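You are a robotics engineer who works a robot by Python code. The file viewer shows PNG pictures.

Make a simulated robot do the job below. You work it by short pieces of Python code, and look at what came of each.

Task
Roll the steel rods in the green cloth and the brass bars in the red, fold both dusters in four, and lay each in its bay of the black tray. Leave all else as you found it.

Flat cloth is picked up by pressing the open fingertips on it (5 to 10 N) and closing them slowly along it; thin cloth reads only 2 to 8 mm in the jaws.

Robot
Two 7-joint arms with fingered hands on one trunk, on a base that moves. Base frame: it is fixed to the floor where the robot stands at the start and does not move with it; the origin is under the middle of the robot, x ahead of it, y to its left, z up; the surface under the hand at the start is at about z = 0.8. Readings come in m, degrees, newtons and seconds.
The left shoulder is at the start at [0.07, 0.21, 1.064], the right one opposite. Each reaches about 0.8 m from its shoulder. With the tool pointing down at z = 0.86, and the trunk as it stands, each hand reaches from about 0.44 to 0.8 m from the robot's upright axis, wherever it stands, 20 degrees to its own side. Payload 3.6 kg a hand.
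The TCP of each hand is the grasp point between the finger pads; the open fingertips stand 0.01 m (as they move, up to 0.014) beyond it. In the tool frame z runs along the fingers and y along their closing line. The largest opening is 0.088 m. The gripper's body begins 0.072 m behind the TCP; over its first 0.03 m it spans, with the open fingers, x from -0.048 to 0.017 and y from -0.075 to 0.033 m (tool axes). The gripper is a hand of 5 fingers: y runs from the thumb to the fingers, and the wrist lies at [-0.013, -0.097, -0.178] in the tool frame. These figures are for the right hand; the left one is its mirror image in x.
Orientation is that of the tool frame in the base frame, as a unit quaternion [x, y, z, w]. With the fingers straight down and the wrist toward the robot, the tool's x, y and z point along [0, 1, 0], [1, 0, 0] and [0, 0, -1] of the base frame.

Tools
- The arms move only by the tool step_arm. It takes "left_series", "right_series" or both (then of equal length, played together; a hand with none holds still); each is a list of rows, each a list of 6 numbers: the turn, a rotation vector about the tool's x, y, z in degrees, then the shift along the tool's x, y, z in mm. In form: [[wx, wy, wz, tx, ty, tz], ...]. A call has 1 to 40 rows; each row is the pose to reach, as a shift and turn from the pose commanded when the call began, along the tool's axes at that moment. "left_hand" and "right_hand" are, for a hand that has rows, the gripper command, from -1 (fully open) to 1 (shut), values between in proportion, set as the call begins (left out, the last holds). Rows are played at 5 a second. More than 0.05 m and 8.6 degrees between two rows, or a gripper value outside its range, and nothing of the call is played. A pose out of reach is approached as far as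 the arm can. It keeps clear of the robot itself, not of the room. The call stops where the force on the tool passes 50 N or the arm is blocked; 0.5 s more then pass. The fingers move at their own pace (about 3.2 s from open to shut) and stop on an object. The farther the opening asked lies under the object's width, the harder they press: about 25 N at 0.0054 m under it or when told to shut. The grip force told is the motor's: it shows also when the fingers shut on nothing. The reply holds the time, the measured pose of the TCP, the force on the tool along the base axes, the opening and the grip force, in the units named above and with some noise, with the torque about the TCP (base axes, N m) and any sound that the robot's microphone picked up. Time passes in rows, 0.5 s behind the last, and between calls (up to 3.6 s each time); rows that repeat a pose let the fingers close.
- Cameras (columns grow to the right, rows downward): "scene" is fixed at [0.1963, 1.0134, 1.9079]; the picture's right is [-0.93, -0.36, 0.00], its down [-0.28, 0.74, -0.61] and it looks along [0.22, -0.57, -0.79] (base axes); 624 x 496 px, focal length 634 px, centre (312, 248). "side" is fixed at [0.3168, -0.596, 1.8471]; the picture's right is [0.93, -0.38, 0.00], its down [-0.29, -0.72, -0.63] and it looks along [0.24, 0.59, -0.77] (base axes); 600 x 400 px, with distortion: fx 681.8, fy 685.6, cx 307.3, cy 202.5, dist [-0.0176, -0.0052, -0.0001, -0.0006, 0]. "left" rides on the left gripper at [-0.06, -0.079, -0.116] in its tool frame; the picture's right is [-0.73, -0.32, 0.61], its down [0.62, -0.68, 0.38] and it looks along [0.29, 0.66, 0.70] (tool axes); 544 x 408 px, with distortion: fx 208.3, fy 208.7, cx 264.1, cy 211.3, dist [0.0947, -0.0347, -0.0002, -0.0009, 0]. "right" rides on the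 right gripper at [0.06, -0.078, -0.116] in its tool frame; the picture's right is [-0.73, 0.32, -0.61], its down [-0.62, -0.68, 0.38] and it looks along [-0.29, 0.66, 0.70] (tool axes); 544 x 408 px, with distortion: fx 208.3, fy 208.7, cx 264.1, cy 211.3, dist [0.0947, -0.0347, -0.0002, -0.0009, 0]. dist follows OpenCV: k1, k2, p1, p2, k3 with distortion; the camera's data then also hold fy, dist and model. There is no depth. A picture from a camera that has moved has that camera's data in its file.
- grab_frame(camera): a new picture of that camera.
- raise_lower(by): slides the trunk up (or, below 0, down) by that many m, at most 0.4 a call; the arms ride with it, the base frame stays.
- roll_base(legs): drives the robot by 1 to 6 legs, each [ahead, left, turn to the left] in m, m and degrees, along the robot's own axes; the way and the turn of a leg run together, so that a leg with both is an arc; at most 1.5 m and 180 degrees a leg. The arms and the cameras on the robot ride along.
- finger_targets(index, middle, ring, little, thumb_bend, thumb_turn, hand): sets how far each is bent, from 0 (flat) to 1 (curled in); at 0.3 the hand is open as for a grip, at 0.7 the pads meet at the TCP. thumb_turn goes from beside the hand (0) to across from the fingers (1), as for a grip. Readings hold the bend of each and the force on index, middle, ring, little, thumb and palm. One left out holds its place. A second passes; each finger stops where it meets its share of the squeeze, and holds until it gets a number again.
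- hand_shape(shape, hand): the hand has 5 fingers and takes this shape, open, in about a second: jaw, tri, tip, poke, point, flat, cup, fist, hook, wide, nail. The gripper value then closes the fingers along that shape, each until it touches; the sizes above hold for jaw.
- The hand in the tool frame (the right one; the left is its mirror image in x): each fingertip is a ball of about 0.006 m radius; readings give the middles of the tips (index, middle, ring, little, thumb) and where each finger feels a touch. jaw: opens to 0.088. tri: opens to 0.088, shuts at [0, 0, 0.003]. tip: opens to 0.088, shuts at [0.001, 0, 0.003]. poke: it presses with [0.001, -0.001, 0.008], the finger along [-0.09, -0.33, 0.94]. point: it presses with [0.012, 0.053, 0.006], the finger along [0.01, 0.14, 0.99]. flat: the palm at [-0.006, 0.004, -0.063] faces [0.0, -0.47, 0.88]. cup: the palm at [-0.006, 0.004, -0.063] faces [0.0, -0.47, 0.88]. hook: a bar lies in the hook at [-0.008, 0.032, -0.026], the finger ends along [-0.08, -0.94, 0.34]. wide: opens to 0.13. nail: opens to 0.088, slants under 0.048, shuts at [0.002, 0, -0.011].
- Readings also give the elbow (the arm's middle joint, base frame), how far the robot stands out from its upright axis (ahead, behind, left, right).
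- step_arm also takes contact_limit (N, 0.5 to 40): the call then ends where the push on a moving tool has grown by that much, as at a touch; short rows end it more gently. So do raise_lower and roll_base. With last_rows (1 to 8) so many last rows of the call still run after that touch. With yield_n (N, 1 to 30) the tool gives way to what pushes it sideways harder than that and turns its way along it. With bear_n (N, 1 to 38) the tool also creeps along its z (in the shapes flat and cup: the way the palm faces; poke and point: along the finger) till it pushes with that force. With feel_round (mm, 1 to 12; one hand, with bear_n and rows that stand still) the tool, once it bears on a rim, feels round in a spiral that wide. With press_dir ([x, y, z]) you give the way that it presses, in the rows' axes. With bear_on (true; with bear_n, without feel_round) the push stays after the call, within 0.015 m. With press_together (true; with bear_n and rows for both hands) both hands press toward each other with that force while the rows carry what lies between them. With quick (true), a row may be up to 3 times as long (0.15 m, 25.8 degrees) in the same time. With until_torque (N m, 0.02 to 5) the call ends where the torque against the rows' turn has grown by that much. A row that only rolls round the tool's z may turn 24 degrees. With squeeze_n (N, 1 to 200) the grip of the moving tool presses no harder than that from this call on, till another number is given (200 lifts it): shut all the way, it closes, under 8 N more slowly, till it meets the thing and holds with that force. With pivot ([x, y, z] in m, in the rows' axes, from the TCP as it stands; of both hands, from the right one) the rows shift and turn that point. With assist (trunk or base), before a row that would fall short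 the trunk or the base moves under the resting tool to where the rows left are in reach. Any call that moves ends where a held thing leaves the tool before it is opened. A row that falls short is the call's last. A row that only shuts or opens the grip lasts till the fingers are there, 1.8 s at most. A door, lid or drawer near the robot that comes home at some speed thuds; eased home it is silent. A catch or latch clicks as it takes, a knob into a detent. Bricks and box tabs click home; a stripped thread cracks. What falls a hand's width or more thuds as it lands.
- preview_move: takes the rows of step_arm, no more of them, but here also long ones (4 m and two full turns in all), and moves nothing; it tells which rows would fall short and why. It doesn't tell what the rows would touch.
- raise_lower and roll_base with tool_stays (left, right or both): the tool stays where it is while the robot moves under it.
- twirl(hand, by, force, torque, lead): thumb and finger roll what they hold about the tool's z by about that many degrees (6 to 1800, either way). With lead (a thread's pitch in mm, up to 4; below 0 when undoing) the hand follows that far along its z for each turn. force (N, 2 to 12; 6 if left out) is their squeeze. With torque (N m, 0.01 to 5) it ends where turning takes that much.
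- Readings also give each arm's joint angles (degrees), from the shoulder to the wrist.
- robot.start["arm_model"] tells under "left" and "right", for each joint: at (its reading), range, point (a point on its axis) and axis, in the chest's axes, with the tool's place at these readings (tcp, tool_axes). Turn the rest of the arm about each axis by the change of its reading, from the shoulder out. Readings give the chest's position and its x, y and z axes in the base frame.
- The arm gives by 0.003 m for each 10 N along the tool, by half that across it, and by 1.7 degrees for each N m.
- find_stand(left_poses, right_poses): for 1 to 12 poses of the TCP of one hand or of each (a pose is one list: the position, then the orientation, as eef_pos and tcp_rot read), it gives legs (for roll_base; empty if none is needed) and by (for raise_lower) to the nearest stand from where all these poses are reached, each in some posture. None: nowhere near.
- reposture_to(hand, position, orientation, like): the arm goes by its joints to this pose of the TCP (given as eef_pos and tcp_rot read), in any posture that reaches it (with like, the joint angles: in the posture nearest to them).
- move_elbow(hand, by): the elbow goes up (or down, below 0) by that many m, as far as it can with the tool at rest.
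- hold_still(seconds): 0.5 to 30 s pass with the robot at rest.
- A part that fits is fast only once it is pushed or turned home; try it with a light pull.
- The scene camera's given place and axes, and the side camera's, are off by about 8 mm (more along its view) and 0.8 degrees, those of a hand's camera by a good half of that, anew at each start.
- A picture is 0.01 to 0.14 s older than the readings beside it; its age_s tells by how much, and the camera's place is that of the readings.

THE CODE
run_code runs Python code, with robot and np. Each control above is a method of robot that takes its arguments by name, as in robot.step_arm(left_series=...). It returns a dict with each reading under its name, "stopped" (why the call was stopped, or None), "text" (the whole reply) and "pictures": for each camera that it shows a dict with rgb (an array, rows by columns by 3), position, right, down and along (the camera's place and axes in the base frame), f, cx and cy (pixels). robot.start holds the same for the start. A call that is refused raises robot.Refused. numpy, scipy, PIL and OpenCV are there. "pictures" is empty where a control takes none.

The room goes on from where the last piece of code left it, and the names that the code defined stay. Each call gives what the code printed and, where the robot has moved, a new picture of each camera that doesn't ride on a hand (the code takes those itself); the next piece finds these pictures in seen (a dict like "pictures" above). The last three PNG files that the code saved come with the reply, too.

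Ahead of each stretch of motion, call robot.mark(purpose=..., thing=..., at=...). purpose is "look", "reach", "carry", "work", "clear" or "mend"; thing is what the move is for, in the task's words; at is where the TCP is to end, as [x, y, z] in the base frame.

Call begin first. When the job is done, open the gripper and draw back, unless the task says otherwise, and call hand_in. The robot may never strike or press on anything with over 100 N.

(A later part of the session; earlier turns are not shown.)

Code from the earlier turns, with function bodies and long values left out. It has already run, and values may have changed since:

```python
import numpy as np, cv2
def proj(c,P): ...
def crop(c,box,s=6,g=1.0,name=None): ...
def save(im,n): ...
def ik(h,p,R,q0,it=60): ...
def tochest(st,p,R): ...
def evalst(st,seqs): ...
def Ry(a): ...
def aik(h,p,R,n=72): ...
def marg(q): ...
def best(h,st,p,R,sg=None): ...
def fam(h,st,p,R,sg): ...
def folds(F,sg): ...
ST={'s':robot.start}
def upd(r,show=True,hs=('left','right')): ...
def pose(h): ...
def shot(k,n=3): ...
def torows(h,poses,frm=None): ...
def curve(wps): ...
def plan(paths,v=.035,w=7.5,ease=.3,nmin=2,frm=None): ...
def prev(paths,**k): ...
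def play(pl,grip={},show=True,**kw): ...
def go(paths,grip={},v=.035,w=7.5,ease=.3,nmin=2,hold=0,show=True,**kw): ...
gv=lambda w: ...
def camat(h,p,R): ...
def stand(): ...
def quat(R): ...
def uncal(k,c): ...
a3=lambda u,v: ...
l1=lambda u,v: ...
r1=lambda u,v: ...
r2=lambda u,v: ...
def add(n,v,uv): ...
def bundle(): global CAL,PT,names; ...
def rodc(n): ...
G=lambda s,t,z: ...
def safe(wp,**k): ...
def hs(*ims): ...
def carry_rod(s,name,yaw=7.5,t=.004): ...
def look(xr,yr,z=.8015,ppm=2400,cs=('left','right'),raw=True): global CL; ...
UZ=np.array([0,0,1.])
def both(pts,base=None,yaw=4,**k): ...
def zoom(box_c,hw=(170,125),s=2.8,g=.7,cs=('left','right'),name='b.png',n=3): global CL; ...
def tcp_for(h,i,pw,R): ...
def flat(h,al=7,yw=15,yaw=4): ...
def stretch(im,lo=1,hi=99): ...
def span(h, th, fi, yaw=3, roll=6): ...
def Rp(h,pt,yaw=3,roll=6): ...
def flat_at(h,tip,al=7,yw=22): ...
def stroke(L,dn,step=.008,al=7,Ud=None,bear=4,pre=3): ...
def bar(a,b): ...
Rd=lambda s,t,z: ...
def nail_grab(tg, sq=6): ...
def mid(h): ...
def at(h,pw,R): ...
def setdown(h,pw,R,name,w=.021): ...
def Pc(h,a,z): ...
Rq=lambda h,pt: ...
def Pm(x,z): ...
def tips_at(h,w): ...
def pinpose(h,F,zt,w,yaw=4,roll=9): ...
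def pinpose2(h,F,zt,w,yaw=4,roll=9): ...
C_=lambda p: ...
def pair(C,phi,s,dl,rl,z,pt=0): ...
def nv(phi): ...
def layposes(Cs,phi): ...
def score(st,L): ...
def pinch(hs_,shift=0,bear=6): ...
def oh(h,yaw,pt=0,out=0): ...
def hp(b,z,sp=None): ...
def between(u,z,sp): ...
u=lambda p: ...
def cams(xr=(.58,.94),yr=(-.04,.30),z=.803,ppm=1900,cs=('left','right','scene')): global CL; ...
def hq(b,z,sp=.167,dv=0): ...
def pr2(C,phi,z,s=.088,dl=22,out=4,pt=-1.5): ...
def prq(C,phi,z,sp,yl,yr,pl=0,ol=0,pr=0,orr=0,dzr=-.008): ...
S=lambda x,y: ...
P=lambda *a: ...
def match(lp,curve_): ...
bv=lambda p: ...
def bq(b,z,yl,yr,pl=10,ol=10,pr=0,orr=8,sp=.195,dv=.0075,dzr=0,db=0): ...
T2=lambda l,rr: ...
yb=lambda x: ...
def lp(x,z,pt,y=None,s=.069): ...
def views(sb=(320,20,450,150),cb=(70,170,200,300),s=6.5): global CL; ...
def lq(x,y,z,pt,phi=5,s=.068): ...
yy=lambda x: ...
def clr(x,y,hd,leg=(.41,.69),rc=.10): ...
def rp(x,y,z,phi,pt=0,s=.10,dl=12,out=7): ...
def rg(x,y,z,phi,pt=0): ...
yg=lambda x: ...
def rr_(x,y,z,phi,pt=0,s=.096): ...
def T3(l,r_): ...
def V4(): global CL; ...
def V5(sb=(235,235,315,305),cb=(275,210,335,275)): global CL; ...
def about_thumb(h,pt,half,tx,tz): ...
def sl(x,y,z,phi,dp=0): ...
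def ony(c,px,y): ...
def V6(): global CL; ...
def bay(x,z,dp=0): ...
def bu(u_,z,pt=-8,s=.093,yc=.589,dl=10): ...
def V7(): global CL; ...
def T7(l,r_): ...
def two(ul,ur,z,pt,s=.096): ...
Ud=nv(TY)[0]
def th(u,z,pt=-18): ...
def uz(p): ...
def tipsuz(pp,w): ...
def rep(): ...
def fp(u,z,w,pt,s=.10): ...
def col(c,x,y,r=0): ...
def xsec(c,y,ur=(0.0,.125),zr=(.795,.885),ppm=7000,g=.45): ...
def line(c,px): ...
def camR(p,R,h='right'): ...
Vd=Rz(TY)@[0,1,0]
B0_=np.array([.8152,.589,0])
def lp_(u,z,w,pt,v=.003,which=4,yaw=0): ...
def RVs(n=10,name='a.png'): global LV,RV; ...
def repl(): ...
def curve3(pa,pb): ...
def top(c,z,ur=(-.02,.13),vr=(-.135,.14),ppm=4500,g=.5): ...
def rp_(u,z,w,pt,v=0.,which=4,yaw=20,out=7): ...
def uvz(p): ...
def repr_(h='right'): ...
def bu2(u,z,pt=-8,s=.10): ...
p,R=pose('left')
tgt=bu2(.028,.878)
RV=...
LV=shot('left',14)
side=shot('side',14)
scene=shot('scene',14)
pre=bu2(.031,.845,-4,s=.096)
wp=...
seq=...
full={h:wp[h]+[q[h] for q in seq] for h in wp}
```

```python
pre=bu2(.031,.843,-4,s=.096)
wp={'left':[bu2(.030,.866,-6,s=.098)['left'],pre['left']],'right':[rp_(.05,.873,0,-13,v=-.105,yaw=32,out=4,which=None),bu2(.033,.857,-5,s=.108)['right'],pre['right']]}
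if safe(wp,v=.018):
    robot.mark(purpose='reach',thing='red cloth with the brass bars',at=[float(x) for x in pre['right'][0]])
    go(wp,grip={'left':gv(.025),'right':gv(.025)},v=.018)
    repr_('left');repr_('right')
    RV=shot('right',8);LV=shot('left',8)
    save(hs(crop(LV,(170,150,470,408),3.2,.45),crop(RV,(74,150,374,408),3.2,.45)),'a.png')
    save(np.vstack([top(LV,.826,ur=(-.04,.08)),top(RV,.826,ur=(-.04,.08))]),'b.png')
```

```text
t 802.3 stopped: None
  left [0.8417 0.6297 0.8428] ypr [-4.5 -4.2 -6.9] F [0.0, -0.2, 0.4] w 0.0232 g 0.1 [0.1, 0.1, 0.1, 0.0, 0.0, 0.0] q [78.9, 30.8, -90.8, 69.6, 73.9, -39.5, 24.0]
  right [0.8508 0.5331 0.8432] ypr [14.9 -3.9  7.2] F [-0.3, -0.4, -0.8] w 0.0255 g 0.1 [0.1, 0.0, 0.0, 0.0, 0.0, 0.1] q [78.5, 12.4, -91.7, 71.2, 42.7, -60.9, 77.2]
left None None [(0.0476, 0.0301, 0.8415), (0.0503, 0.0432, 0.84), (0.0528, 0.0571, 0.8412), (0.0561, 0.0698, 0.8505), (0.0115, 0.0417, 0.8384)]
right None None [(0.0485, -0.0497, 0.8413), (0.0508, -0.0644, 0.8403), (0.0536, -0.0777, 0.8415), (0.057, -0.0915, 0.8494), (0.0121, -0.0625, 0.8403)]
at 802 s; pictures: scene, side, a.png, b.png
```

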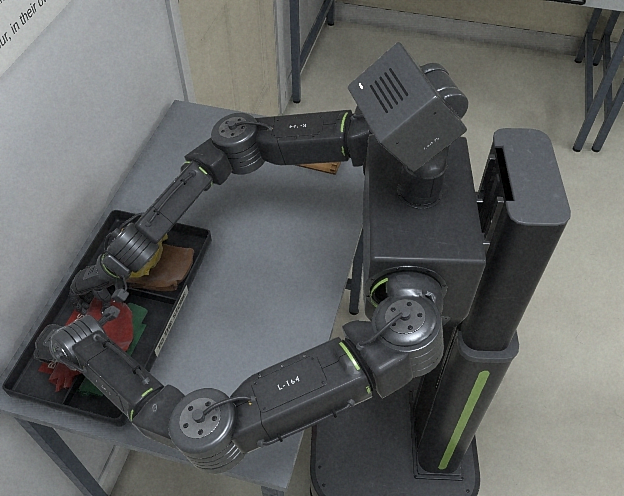

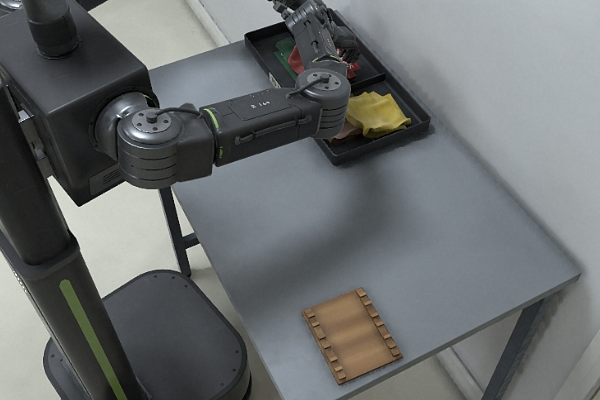

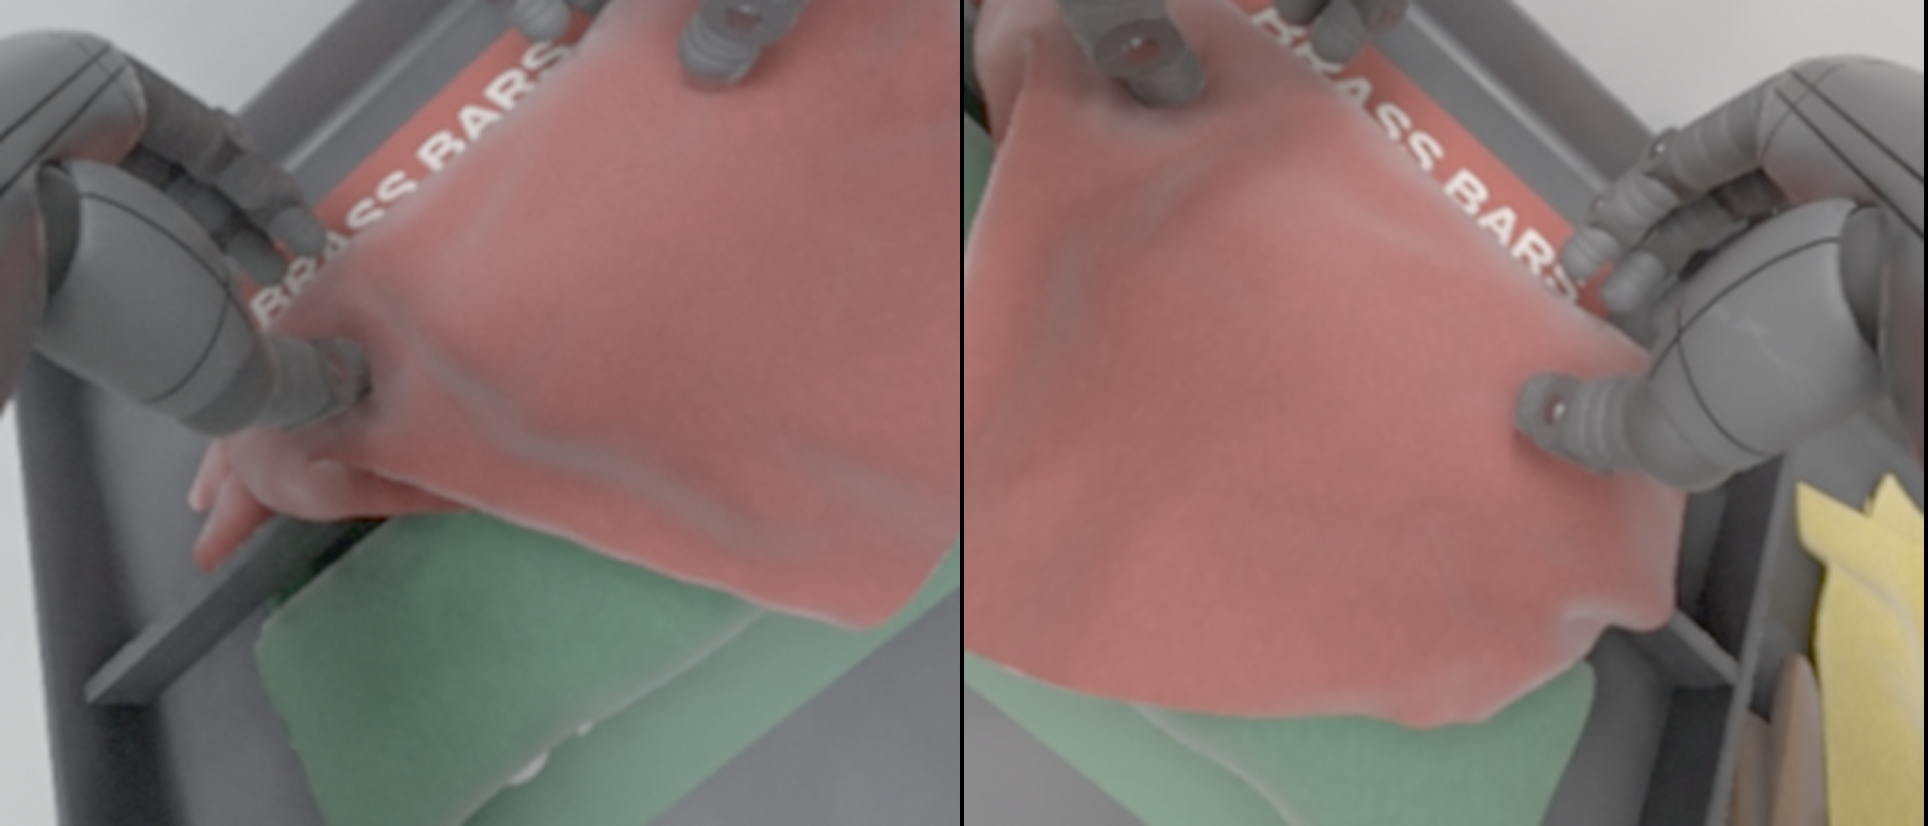

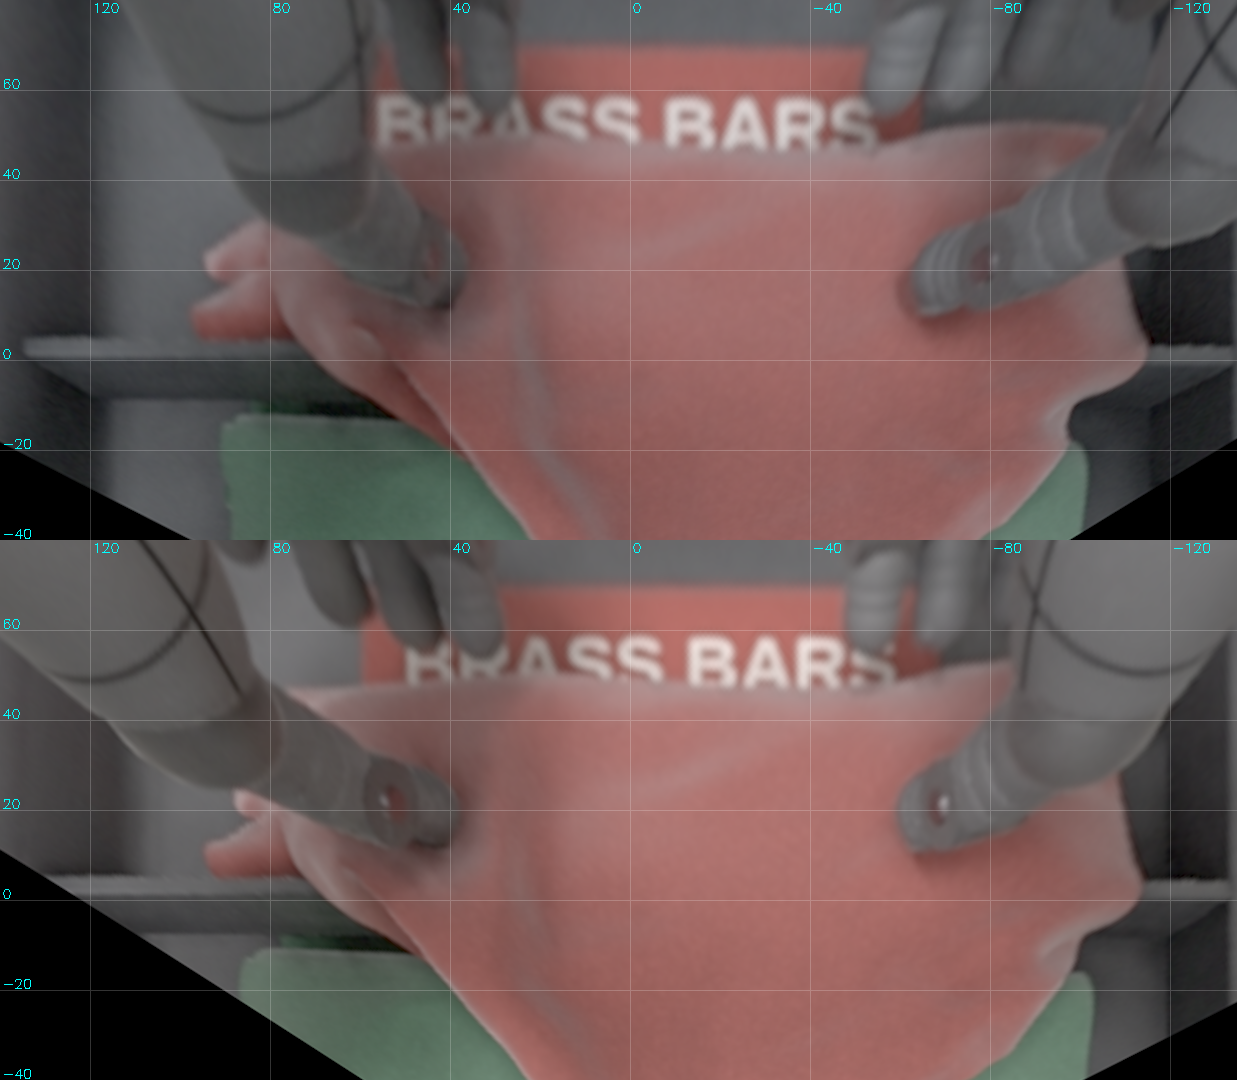

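```python
tg=bu2(.030,.826,-3,s=.096)
robot.mark(purpose='reach',thing='red cloth with the brass bars',at=[float(x) for x in tg['right'][0]])
go({h:[tg[h]] for h in tg},v=.002,ease=0,contact_limit=4)
repr_('left');repr_('right')
RV=shot('right',6);LV=shot('left',6)
save(hs(crop(LV,(170,150,470,408),3.2,.45),crop(RV,(74,150,374,408),3.2,.45)),'a.png')
```

```text
t 804.9 stopped: stopped in row 9 (right hand): the force on the tool changed by as much as was asked; the commanded pose now lies on the row's line, as far along as the tool got
  left [0.8414 0.6296 0.8294] ypr [-4.5 -2.9 -6.9] F [1.8, -0.2, 1.7] w 0.0246 g 0.1 [0.0, 0.1, 0.0, 0.1, 0.0, 0.0] q [77.7, 29.7, -90.6, 67.5, 74.8, -39.6, 22.5]
  right [0.8505 0.5338 0.8288] ypr [14.9 -2.8  7.1] F [1.4, 0.1, 2.3] w 0.0235 g 0.0 [0.0, 0.0, 0.1, 0.0, 0.1, 0.0] q [77.2, 11.4, -91.6, 68.9, 43.0, -60.1, 76.2]
left None None [(0.0472, 0.03, 0.8277), (0.0499, 0.0431, 0.8261), (0.0524, 0.057, 0.8273), (0.056, 0.0697, 0.8366), (0.0118, 0.0408, 0.8273)]
right None None [(0.0482, -0.049, 0.8266), (0.0488, -0.0635, 0.826), (0.0533, -0.077, 0.8268), (0.0569, -0.0908, 0.8347), (0.0126, -0.0606, 0.8252)]
at 805 s; pictures: scene, side, a.png
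```

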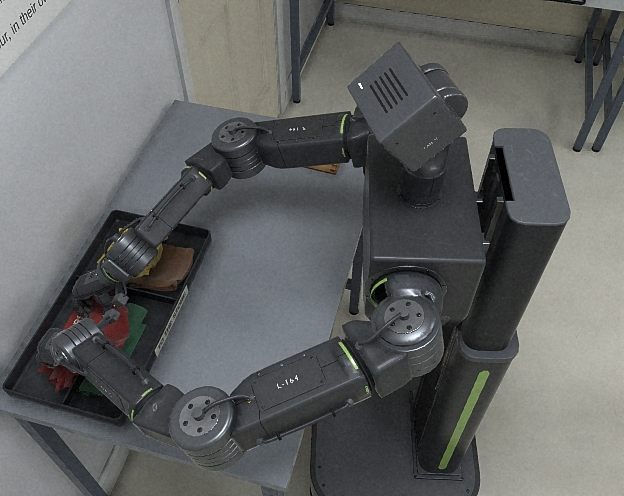

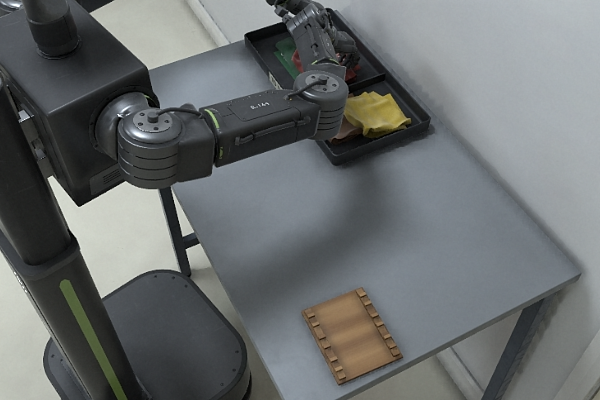

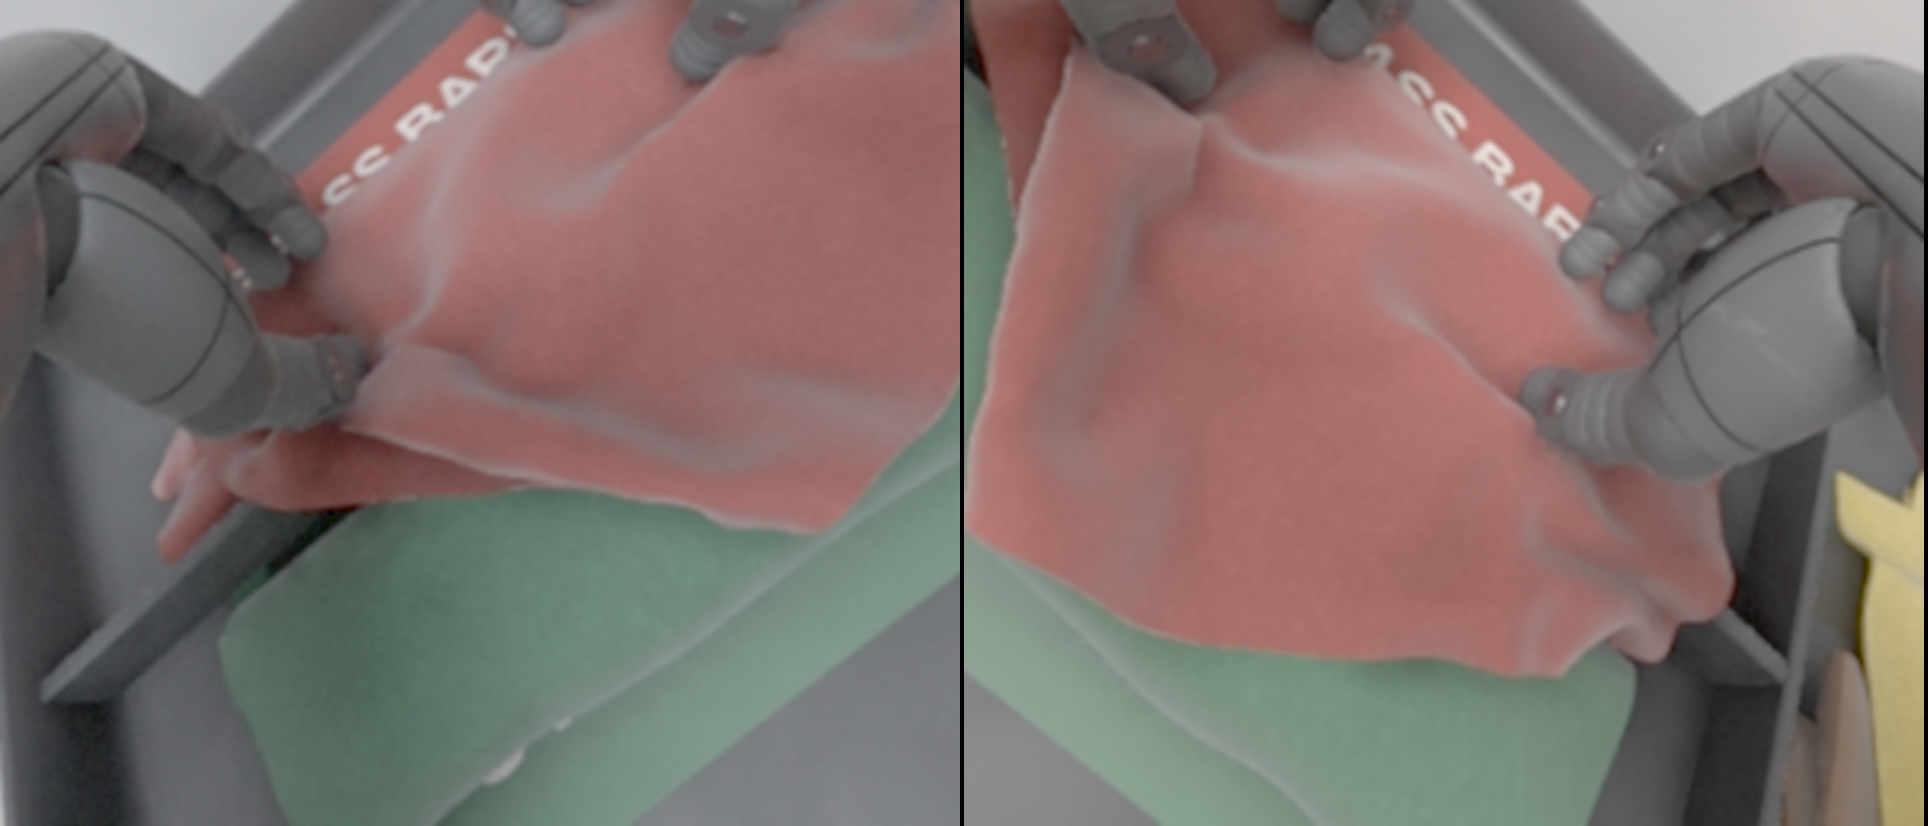

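```python
P={h:pose(h) for h in('left','right')}
pl={h:[(P[h][0]+Ud*.0003*k-UZ*(.0012 if h=='left' else .0008)*min(1,k/3),P[h][1]) for k in range(1,7)] for h in P}
for h in pl: pl[h]+=[pl[h][-1]]*4
robot.mark(purpose='reach',thing='red cloth with the brass bars',at=[float(x) for x in pl['right'][-1][0]])
play(pl,{'left':1,'right':1},squeeze_n=20)
repr_('left');repr_('right')
RV=shot('right',6);LV=shot('left',6)
save(hs(crop(LV,(170,150,470,408),3.2,.45),crop(RV,(74,150,374,408),3.2,.45)),'a.png')
```

```text
t 808.4 stopped: None
  left [0.8423 0.6291 0.8293] ypr [-4.5 -3.  -6.9] F [1.3, -1.4, 2.7] w 0.0 g 20.4 [0.0, 0.0, 0.1, 0.0, 0.0, 0.0] q [77.6, 29.4, -90.5, 66.9, 75.0, -39.6, 22.0]
  right [0.8514 0.5339 0.8286] ypr [14.9 -2.8  7.1] F [-0.9, 0.6, 2.7] w 0.0 g 20.1 [0.0, 0.1, 0.0, 0.0, 0.0, 0.0] q [77.1, 11.2, -91.5, 68.4, 43.1, -59.8, 75.9]
left [1.31, -1.22, 2.55] None [(0.0266, 0.0333, 0.8273), (0.0355, 0.0482, 0.8229), (0.0329, 0.0609, 0.827), (0.038, 0.0745, 0.8345), (0.0344, 0.039, 0.8293)]
right [-0.92, 0.21, 2.8] None [(0.0342, -0.0521, 0.8258), (0.0377, -0.0677, 0.8241), (0.0342, -0.0808, 0.8252), (0.0371, -0.0951, 0.834), (0.0299, -0.0604, 0.8266)]
at 809 s; pictures: scene, side, a.png
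```

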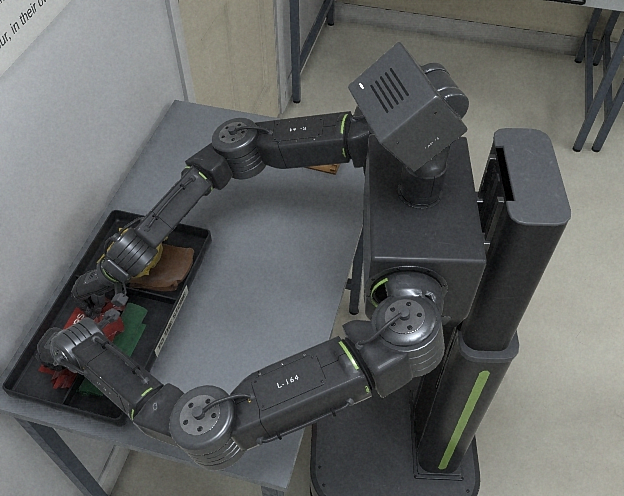

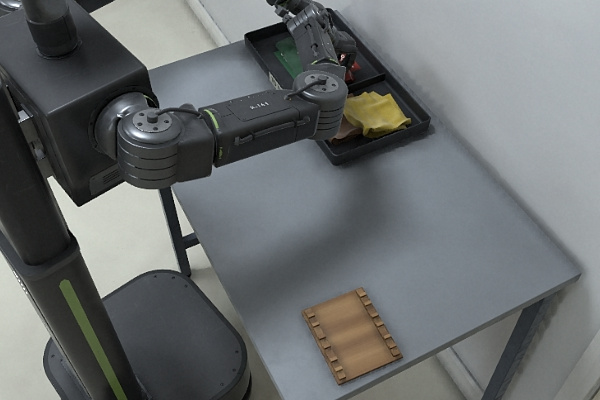

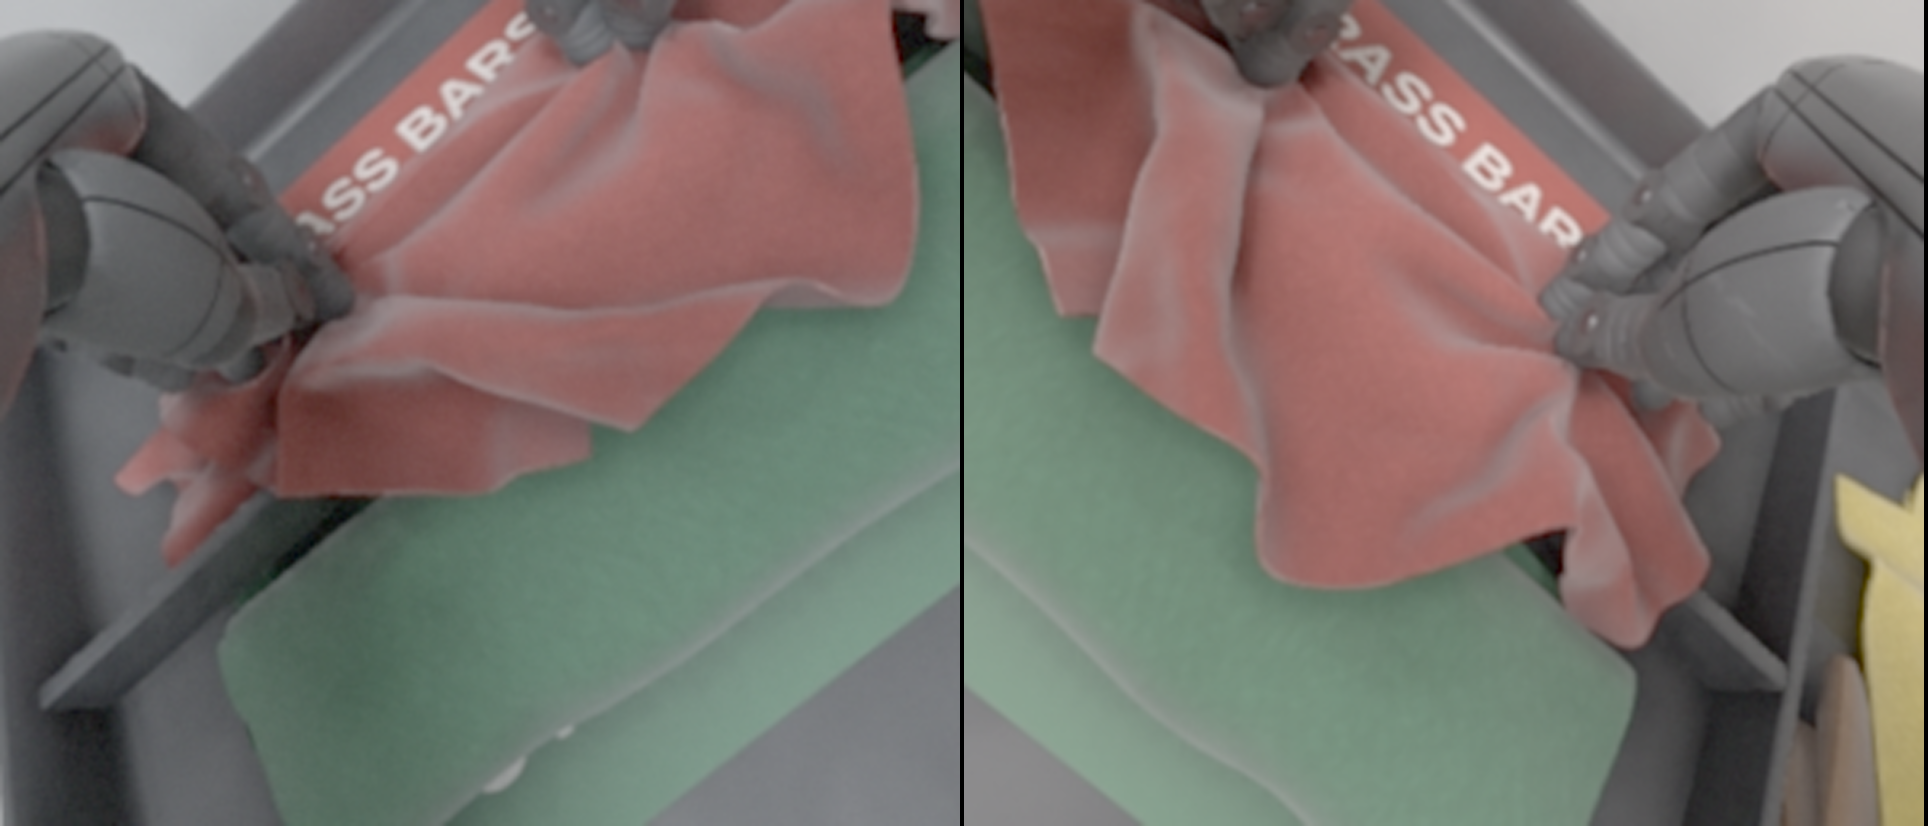

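```python
tg=bu2(.036,.860,-4,s=.096)
robot.mark(purpose='work',thing='red cloth with the brass bars',at=[float(x) for x in tg['right'][0]])
go({h:[tg[h]] for h in tg},v=.004,ease=.2,hold=2)
repr_('left');repr_('right')
RV=shot('right',6);LV=shot('left',6)
save(hs(crop(LV,(170,150,470,408),3.2,.45),crop(RV,(74,150,374,408),3.2,.45)),'a.png')
scene=shot('scene',8)
save(crop(scene,(25,300,135,415),8,.6),'b.png')
```

```text
t 811.2 stopped: None
  left [0.8475 0.6304 0.8582] ypr [-4.  -3.4 -6.8] F [0.5, 0.0, -0.9] w 0.0 g 20.1 [0.1, 0.1, 0.0, 0.0, 0.1, 0.0] q [80.0, 29.8, -89.3, 68.1, 75.2, -42.4, 22.9]
  right [0.856  0.5346 0.8588] ypr [14.9 -4.1  7.1] F [-0.3, -0.3, -0.8] w 0.0 g 20.6 [0.0, 0.0, 0.1, 0.1, 0.0, 0.0] q [79.4, 12.2, -89.9, 70.8, 43.6, -62.1, 75.3]
left [0.48, -0.24, -0.82] None [(0.032, 0.0341, 0.8561), (0.0408, 0.049, 0.8519), (0.0381, 0.0617, 0.8559), (0.0429, 0.0754, 0.8634), (0.0397, 0.0399, 0.8582)]
right [-0.34, -0.25, -0.73] None [(0.0389, -0.0518, 0.8561), (0.0425, -0.0676, 0.8532), (0.039, -0.0806, 0.8554), (0.0417, -0.0949, 0.8642), (0.0364, -0.0594, 0.8566)]
at 812 s; pictures: scene, side, a.png, b.png
```

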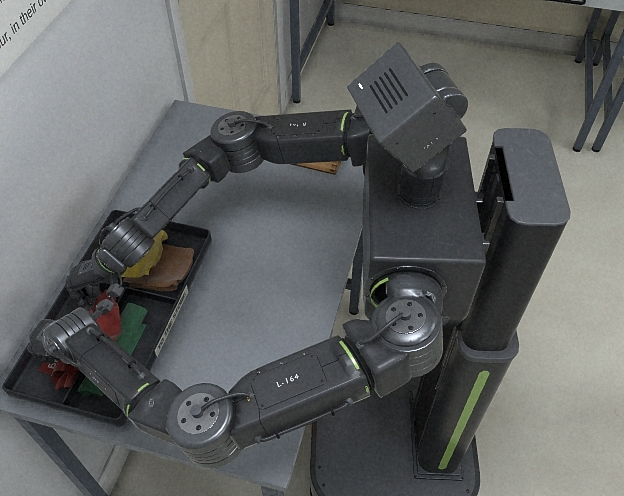

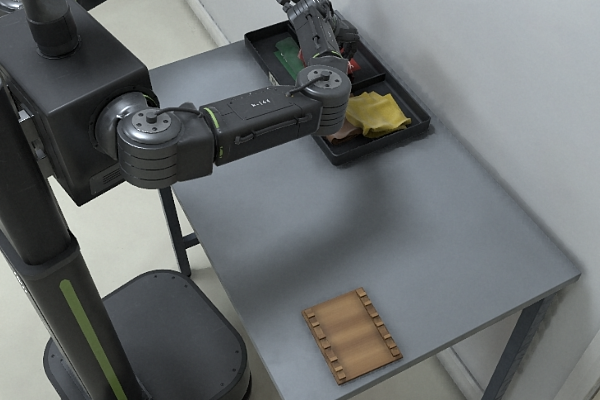

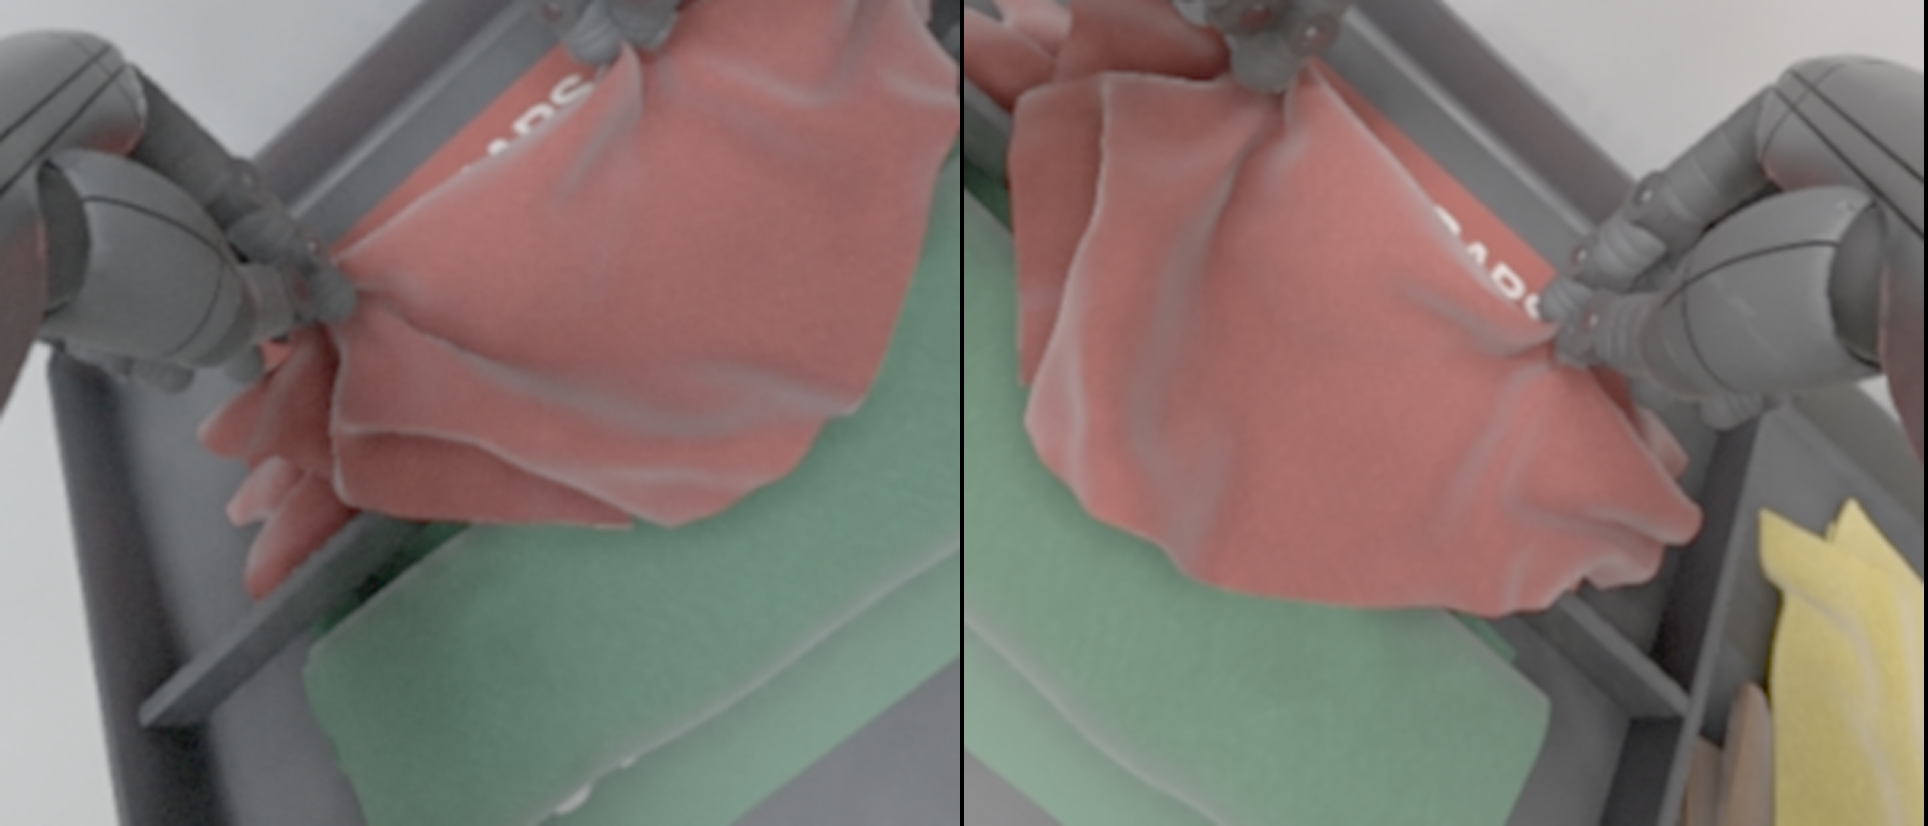

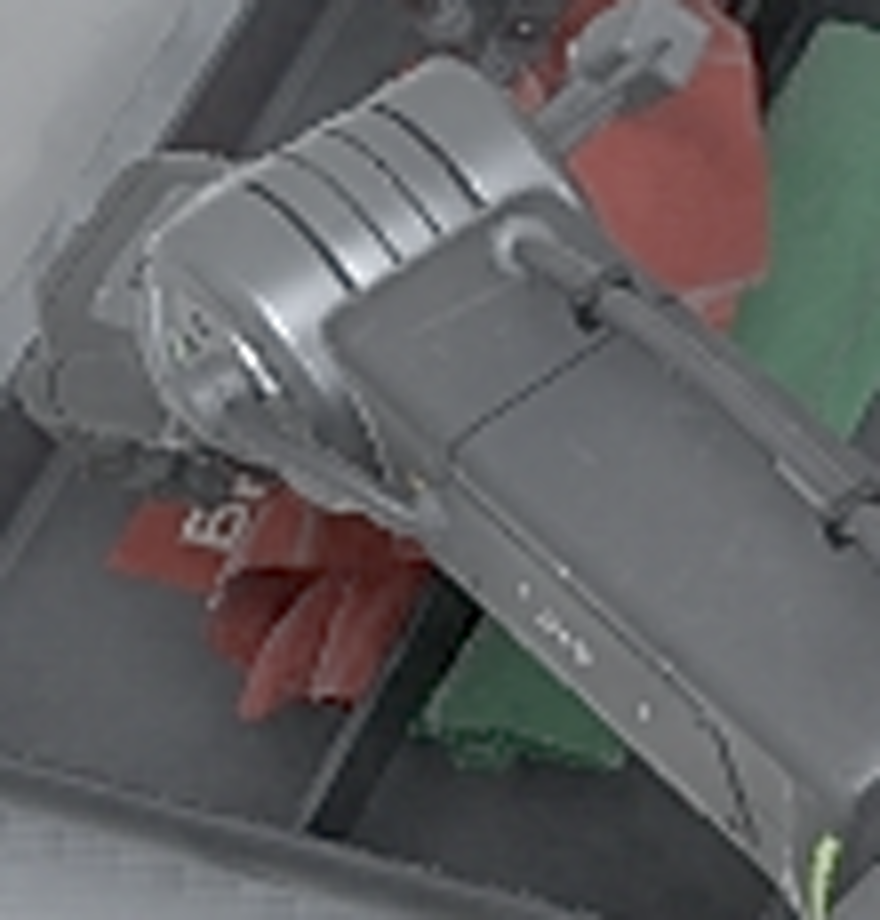

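```python
LV=shot('left',12);RV=shot('right',12);side=shot('side',10)
save(np.vstack([top(LV,.826,ur=(-.04,.08)),top(RV,.826,ur=(-.04,.08))]),'b.png')
save(hs(crop(LV,(215,245,315,350),8,.4),crop(scene,(40,350,90,405),15,.5)),'a.png')
print(uvz(LV['position']),uvz(RV['position']))
```

```text
(-0.0655, 0.007, 0.981) (-0.061, -0.0257, 0.9765)
at 817 s; pictures: b.png, a.png
```

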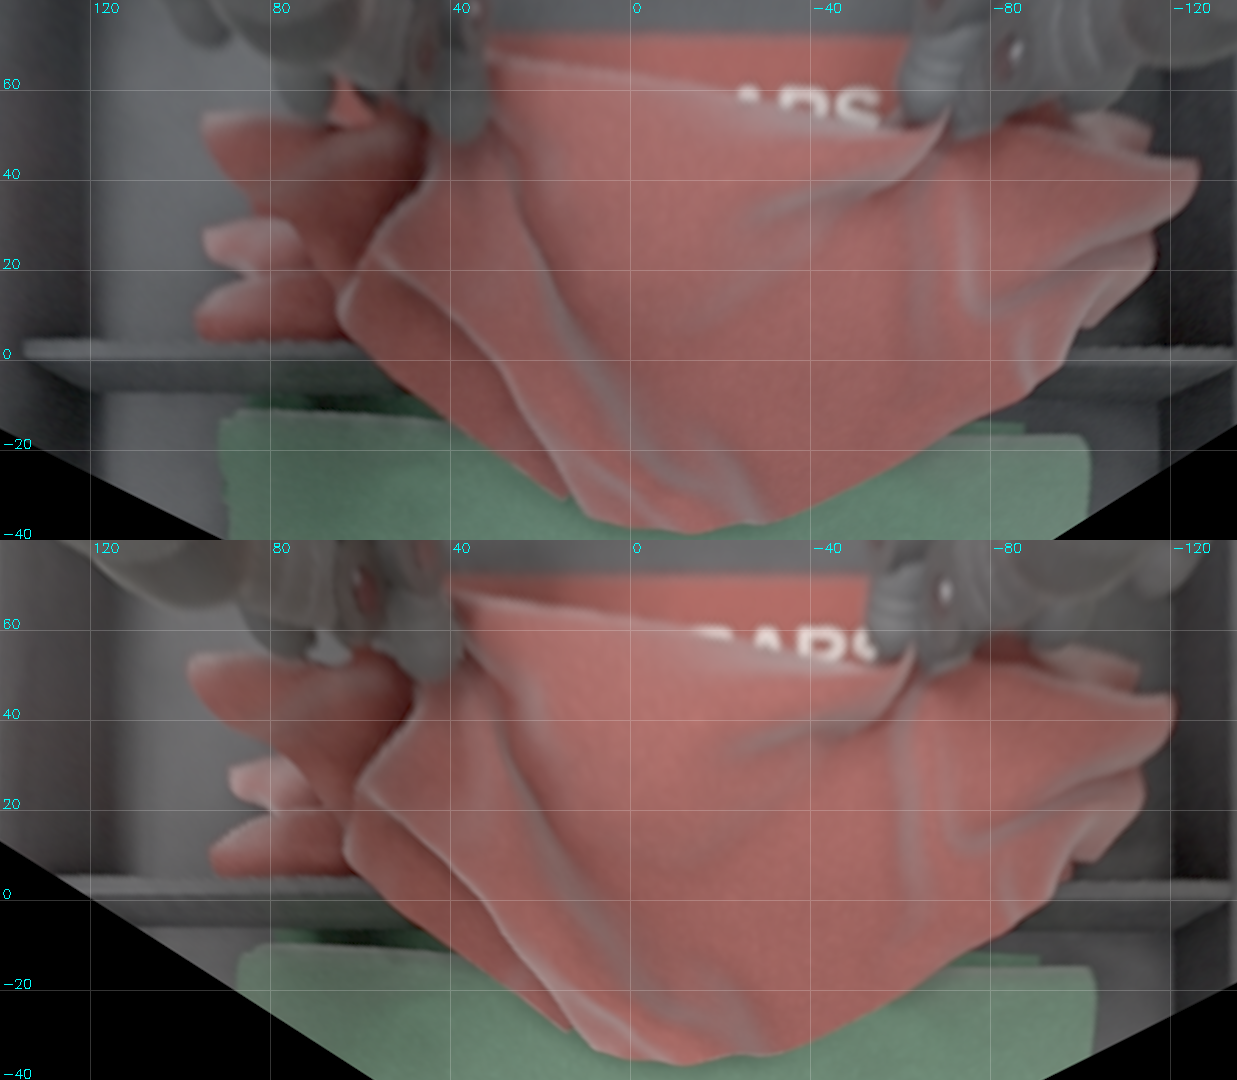

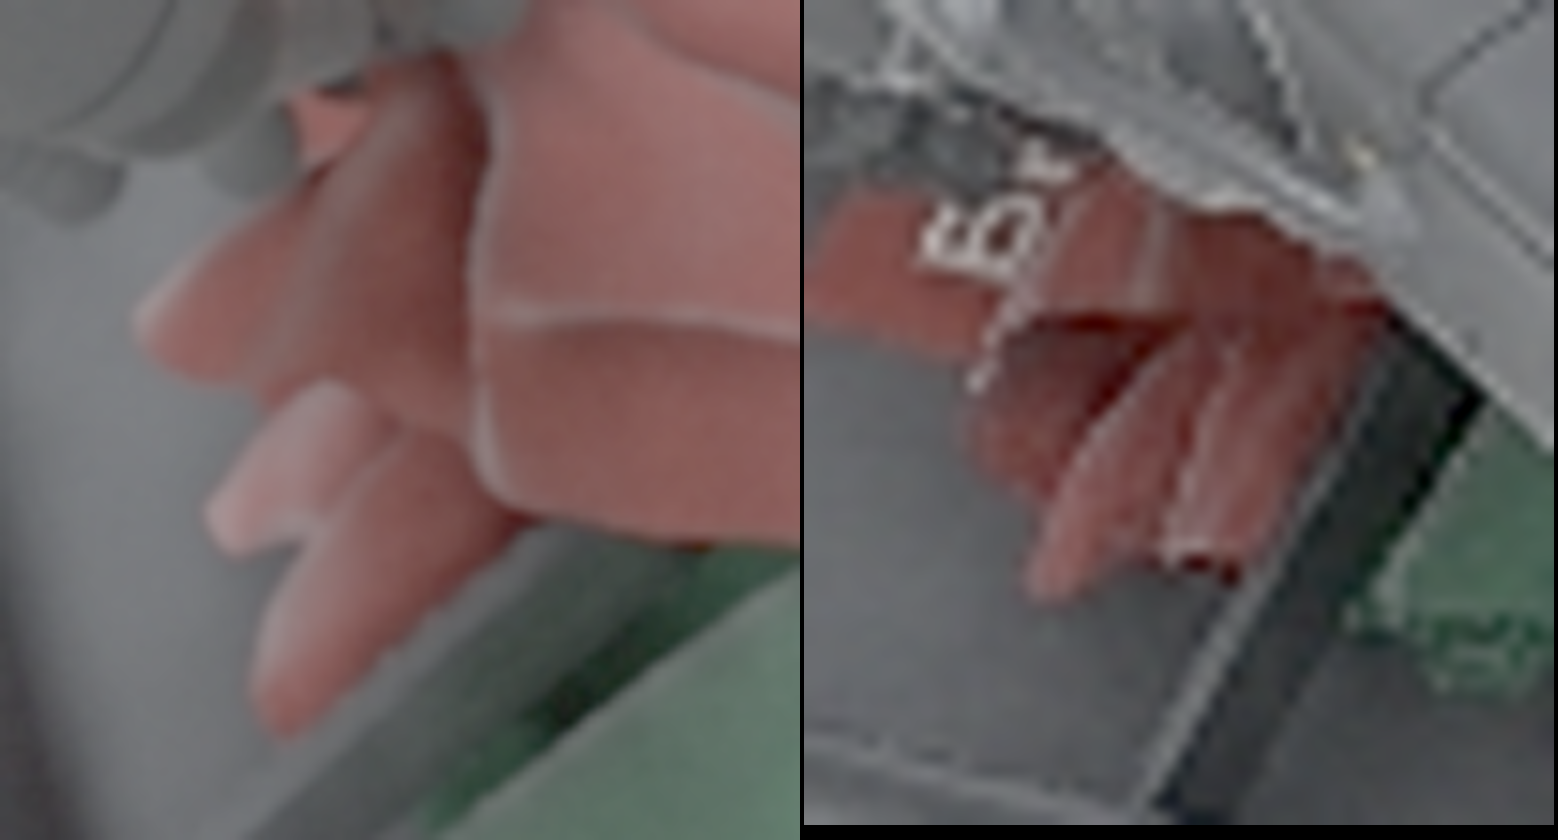

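```python
def W(u,v,z): return B0_+u*Ud+v*Vd+z*UZ
def ov(c,box,s,g,lines):
    im=np.ascontiguousarray(crop(c,box,s,g))
    for pts,col in lines:
        uv=(proj(c,np.array([W(*p) for p in pts]))-np.array(box[:2])+.5)*s
        for a in uv: cv2.circle(im,(int(a[0]),int(a[1])),4,col,-1)
        for a,b in zip(uv[:-1],uv[1:]): cv2.line(im,(int(a[0]),int(a[1])),(int(b[0]),int(b[1])),col,1)
    return im
scene=shot('scene',25)
L=[([(.028,.093,.822),(.038,.04,.852)],(0,255,255)),([(.028,.093,.822),(.038,.04,.822)],(255,255,0)),([(.0035,.125,.828),(.0035,.0,.828)],(0,255,0))]
save(hs(ov(scene,(40,350,90,405),15,.5,L),crop(scene,(40,350,90,405),15,.5)),'a.png')
save(hs(crop(side,(300,30,380,110),9,.55),crop(RV,(215,225,330,360),6.5,.4)),'b.png')
```

```text
at 821 s; pictures: a.png, b.png
```

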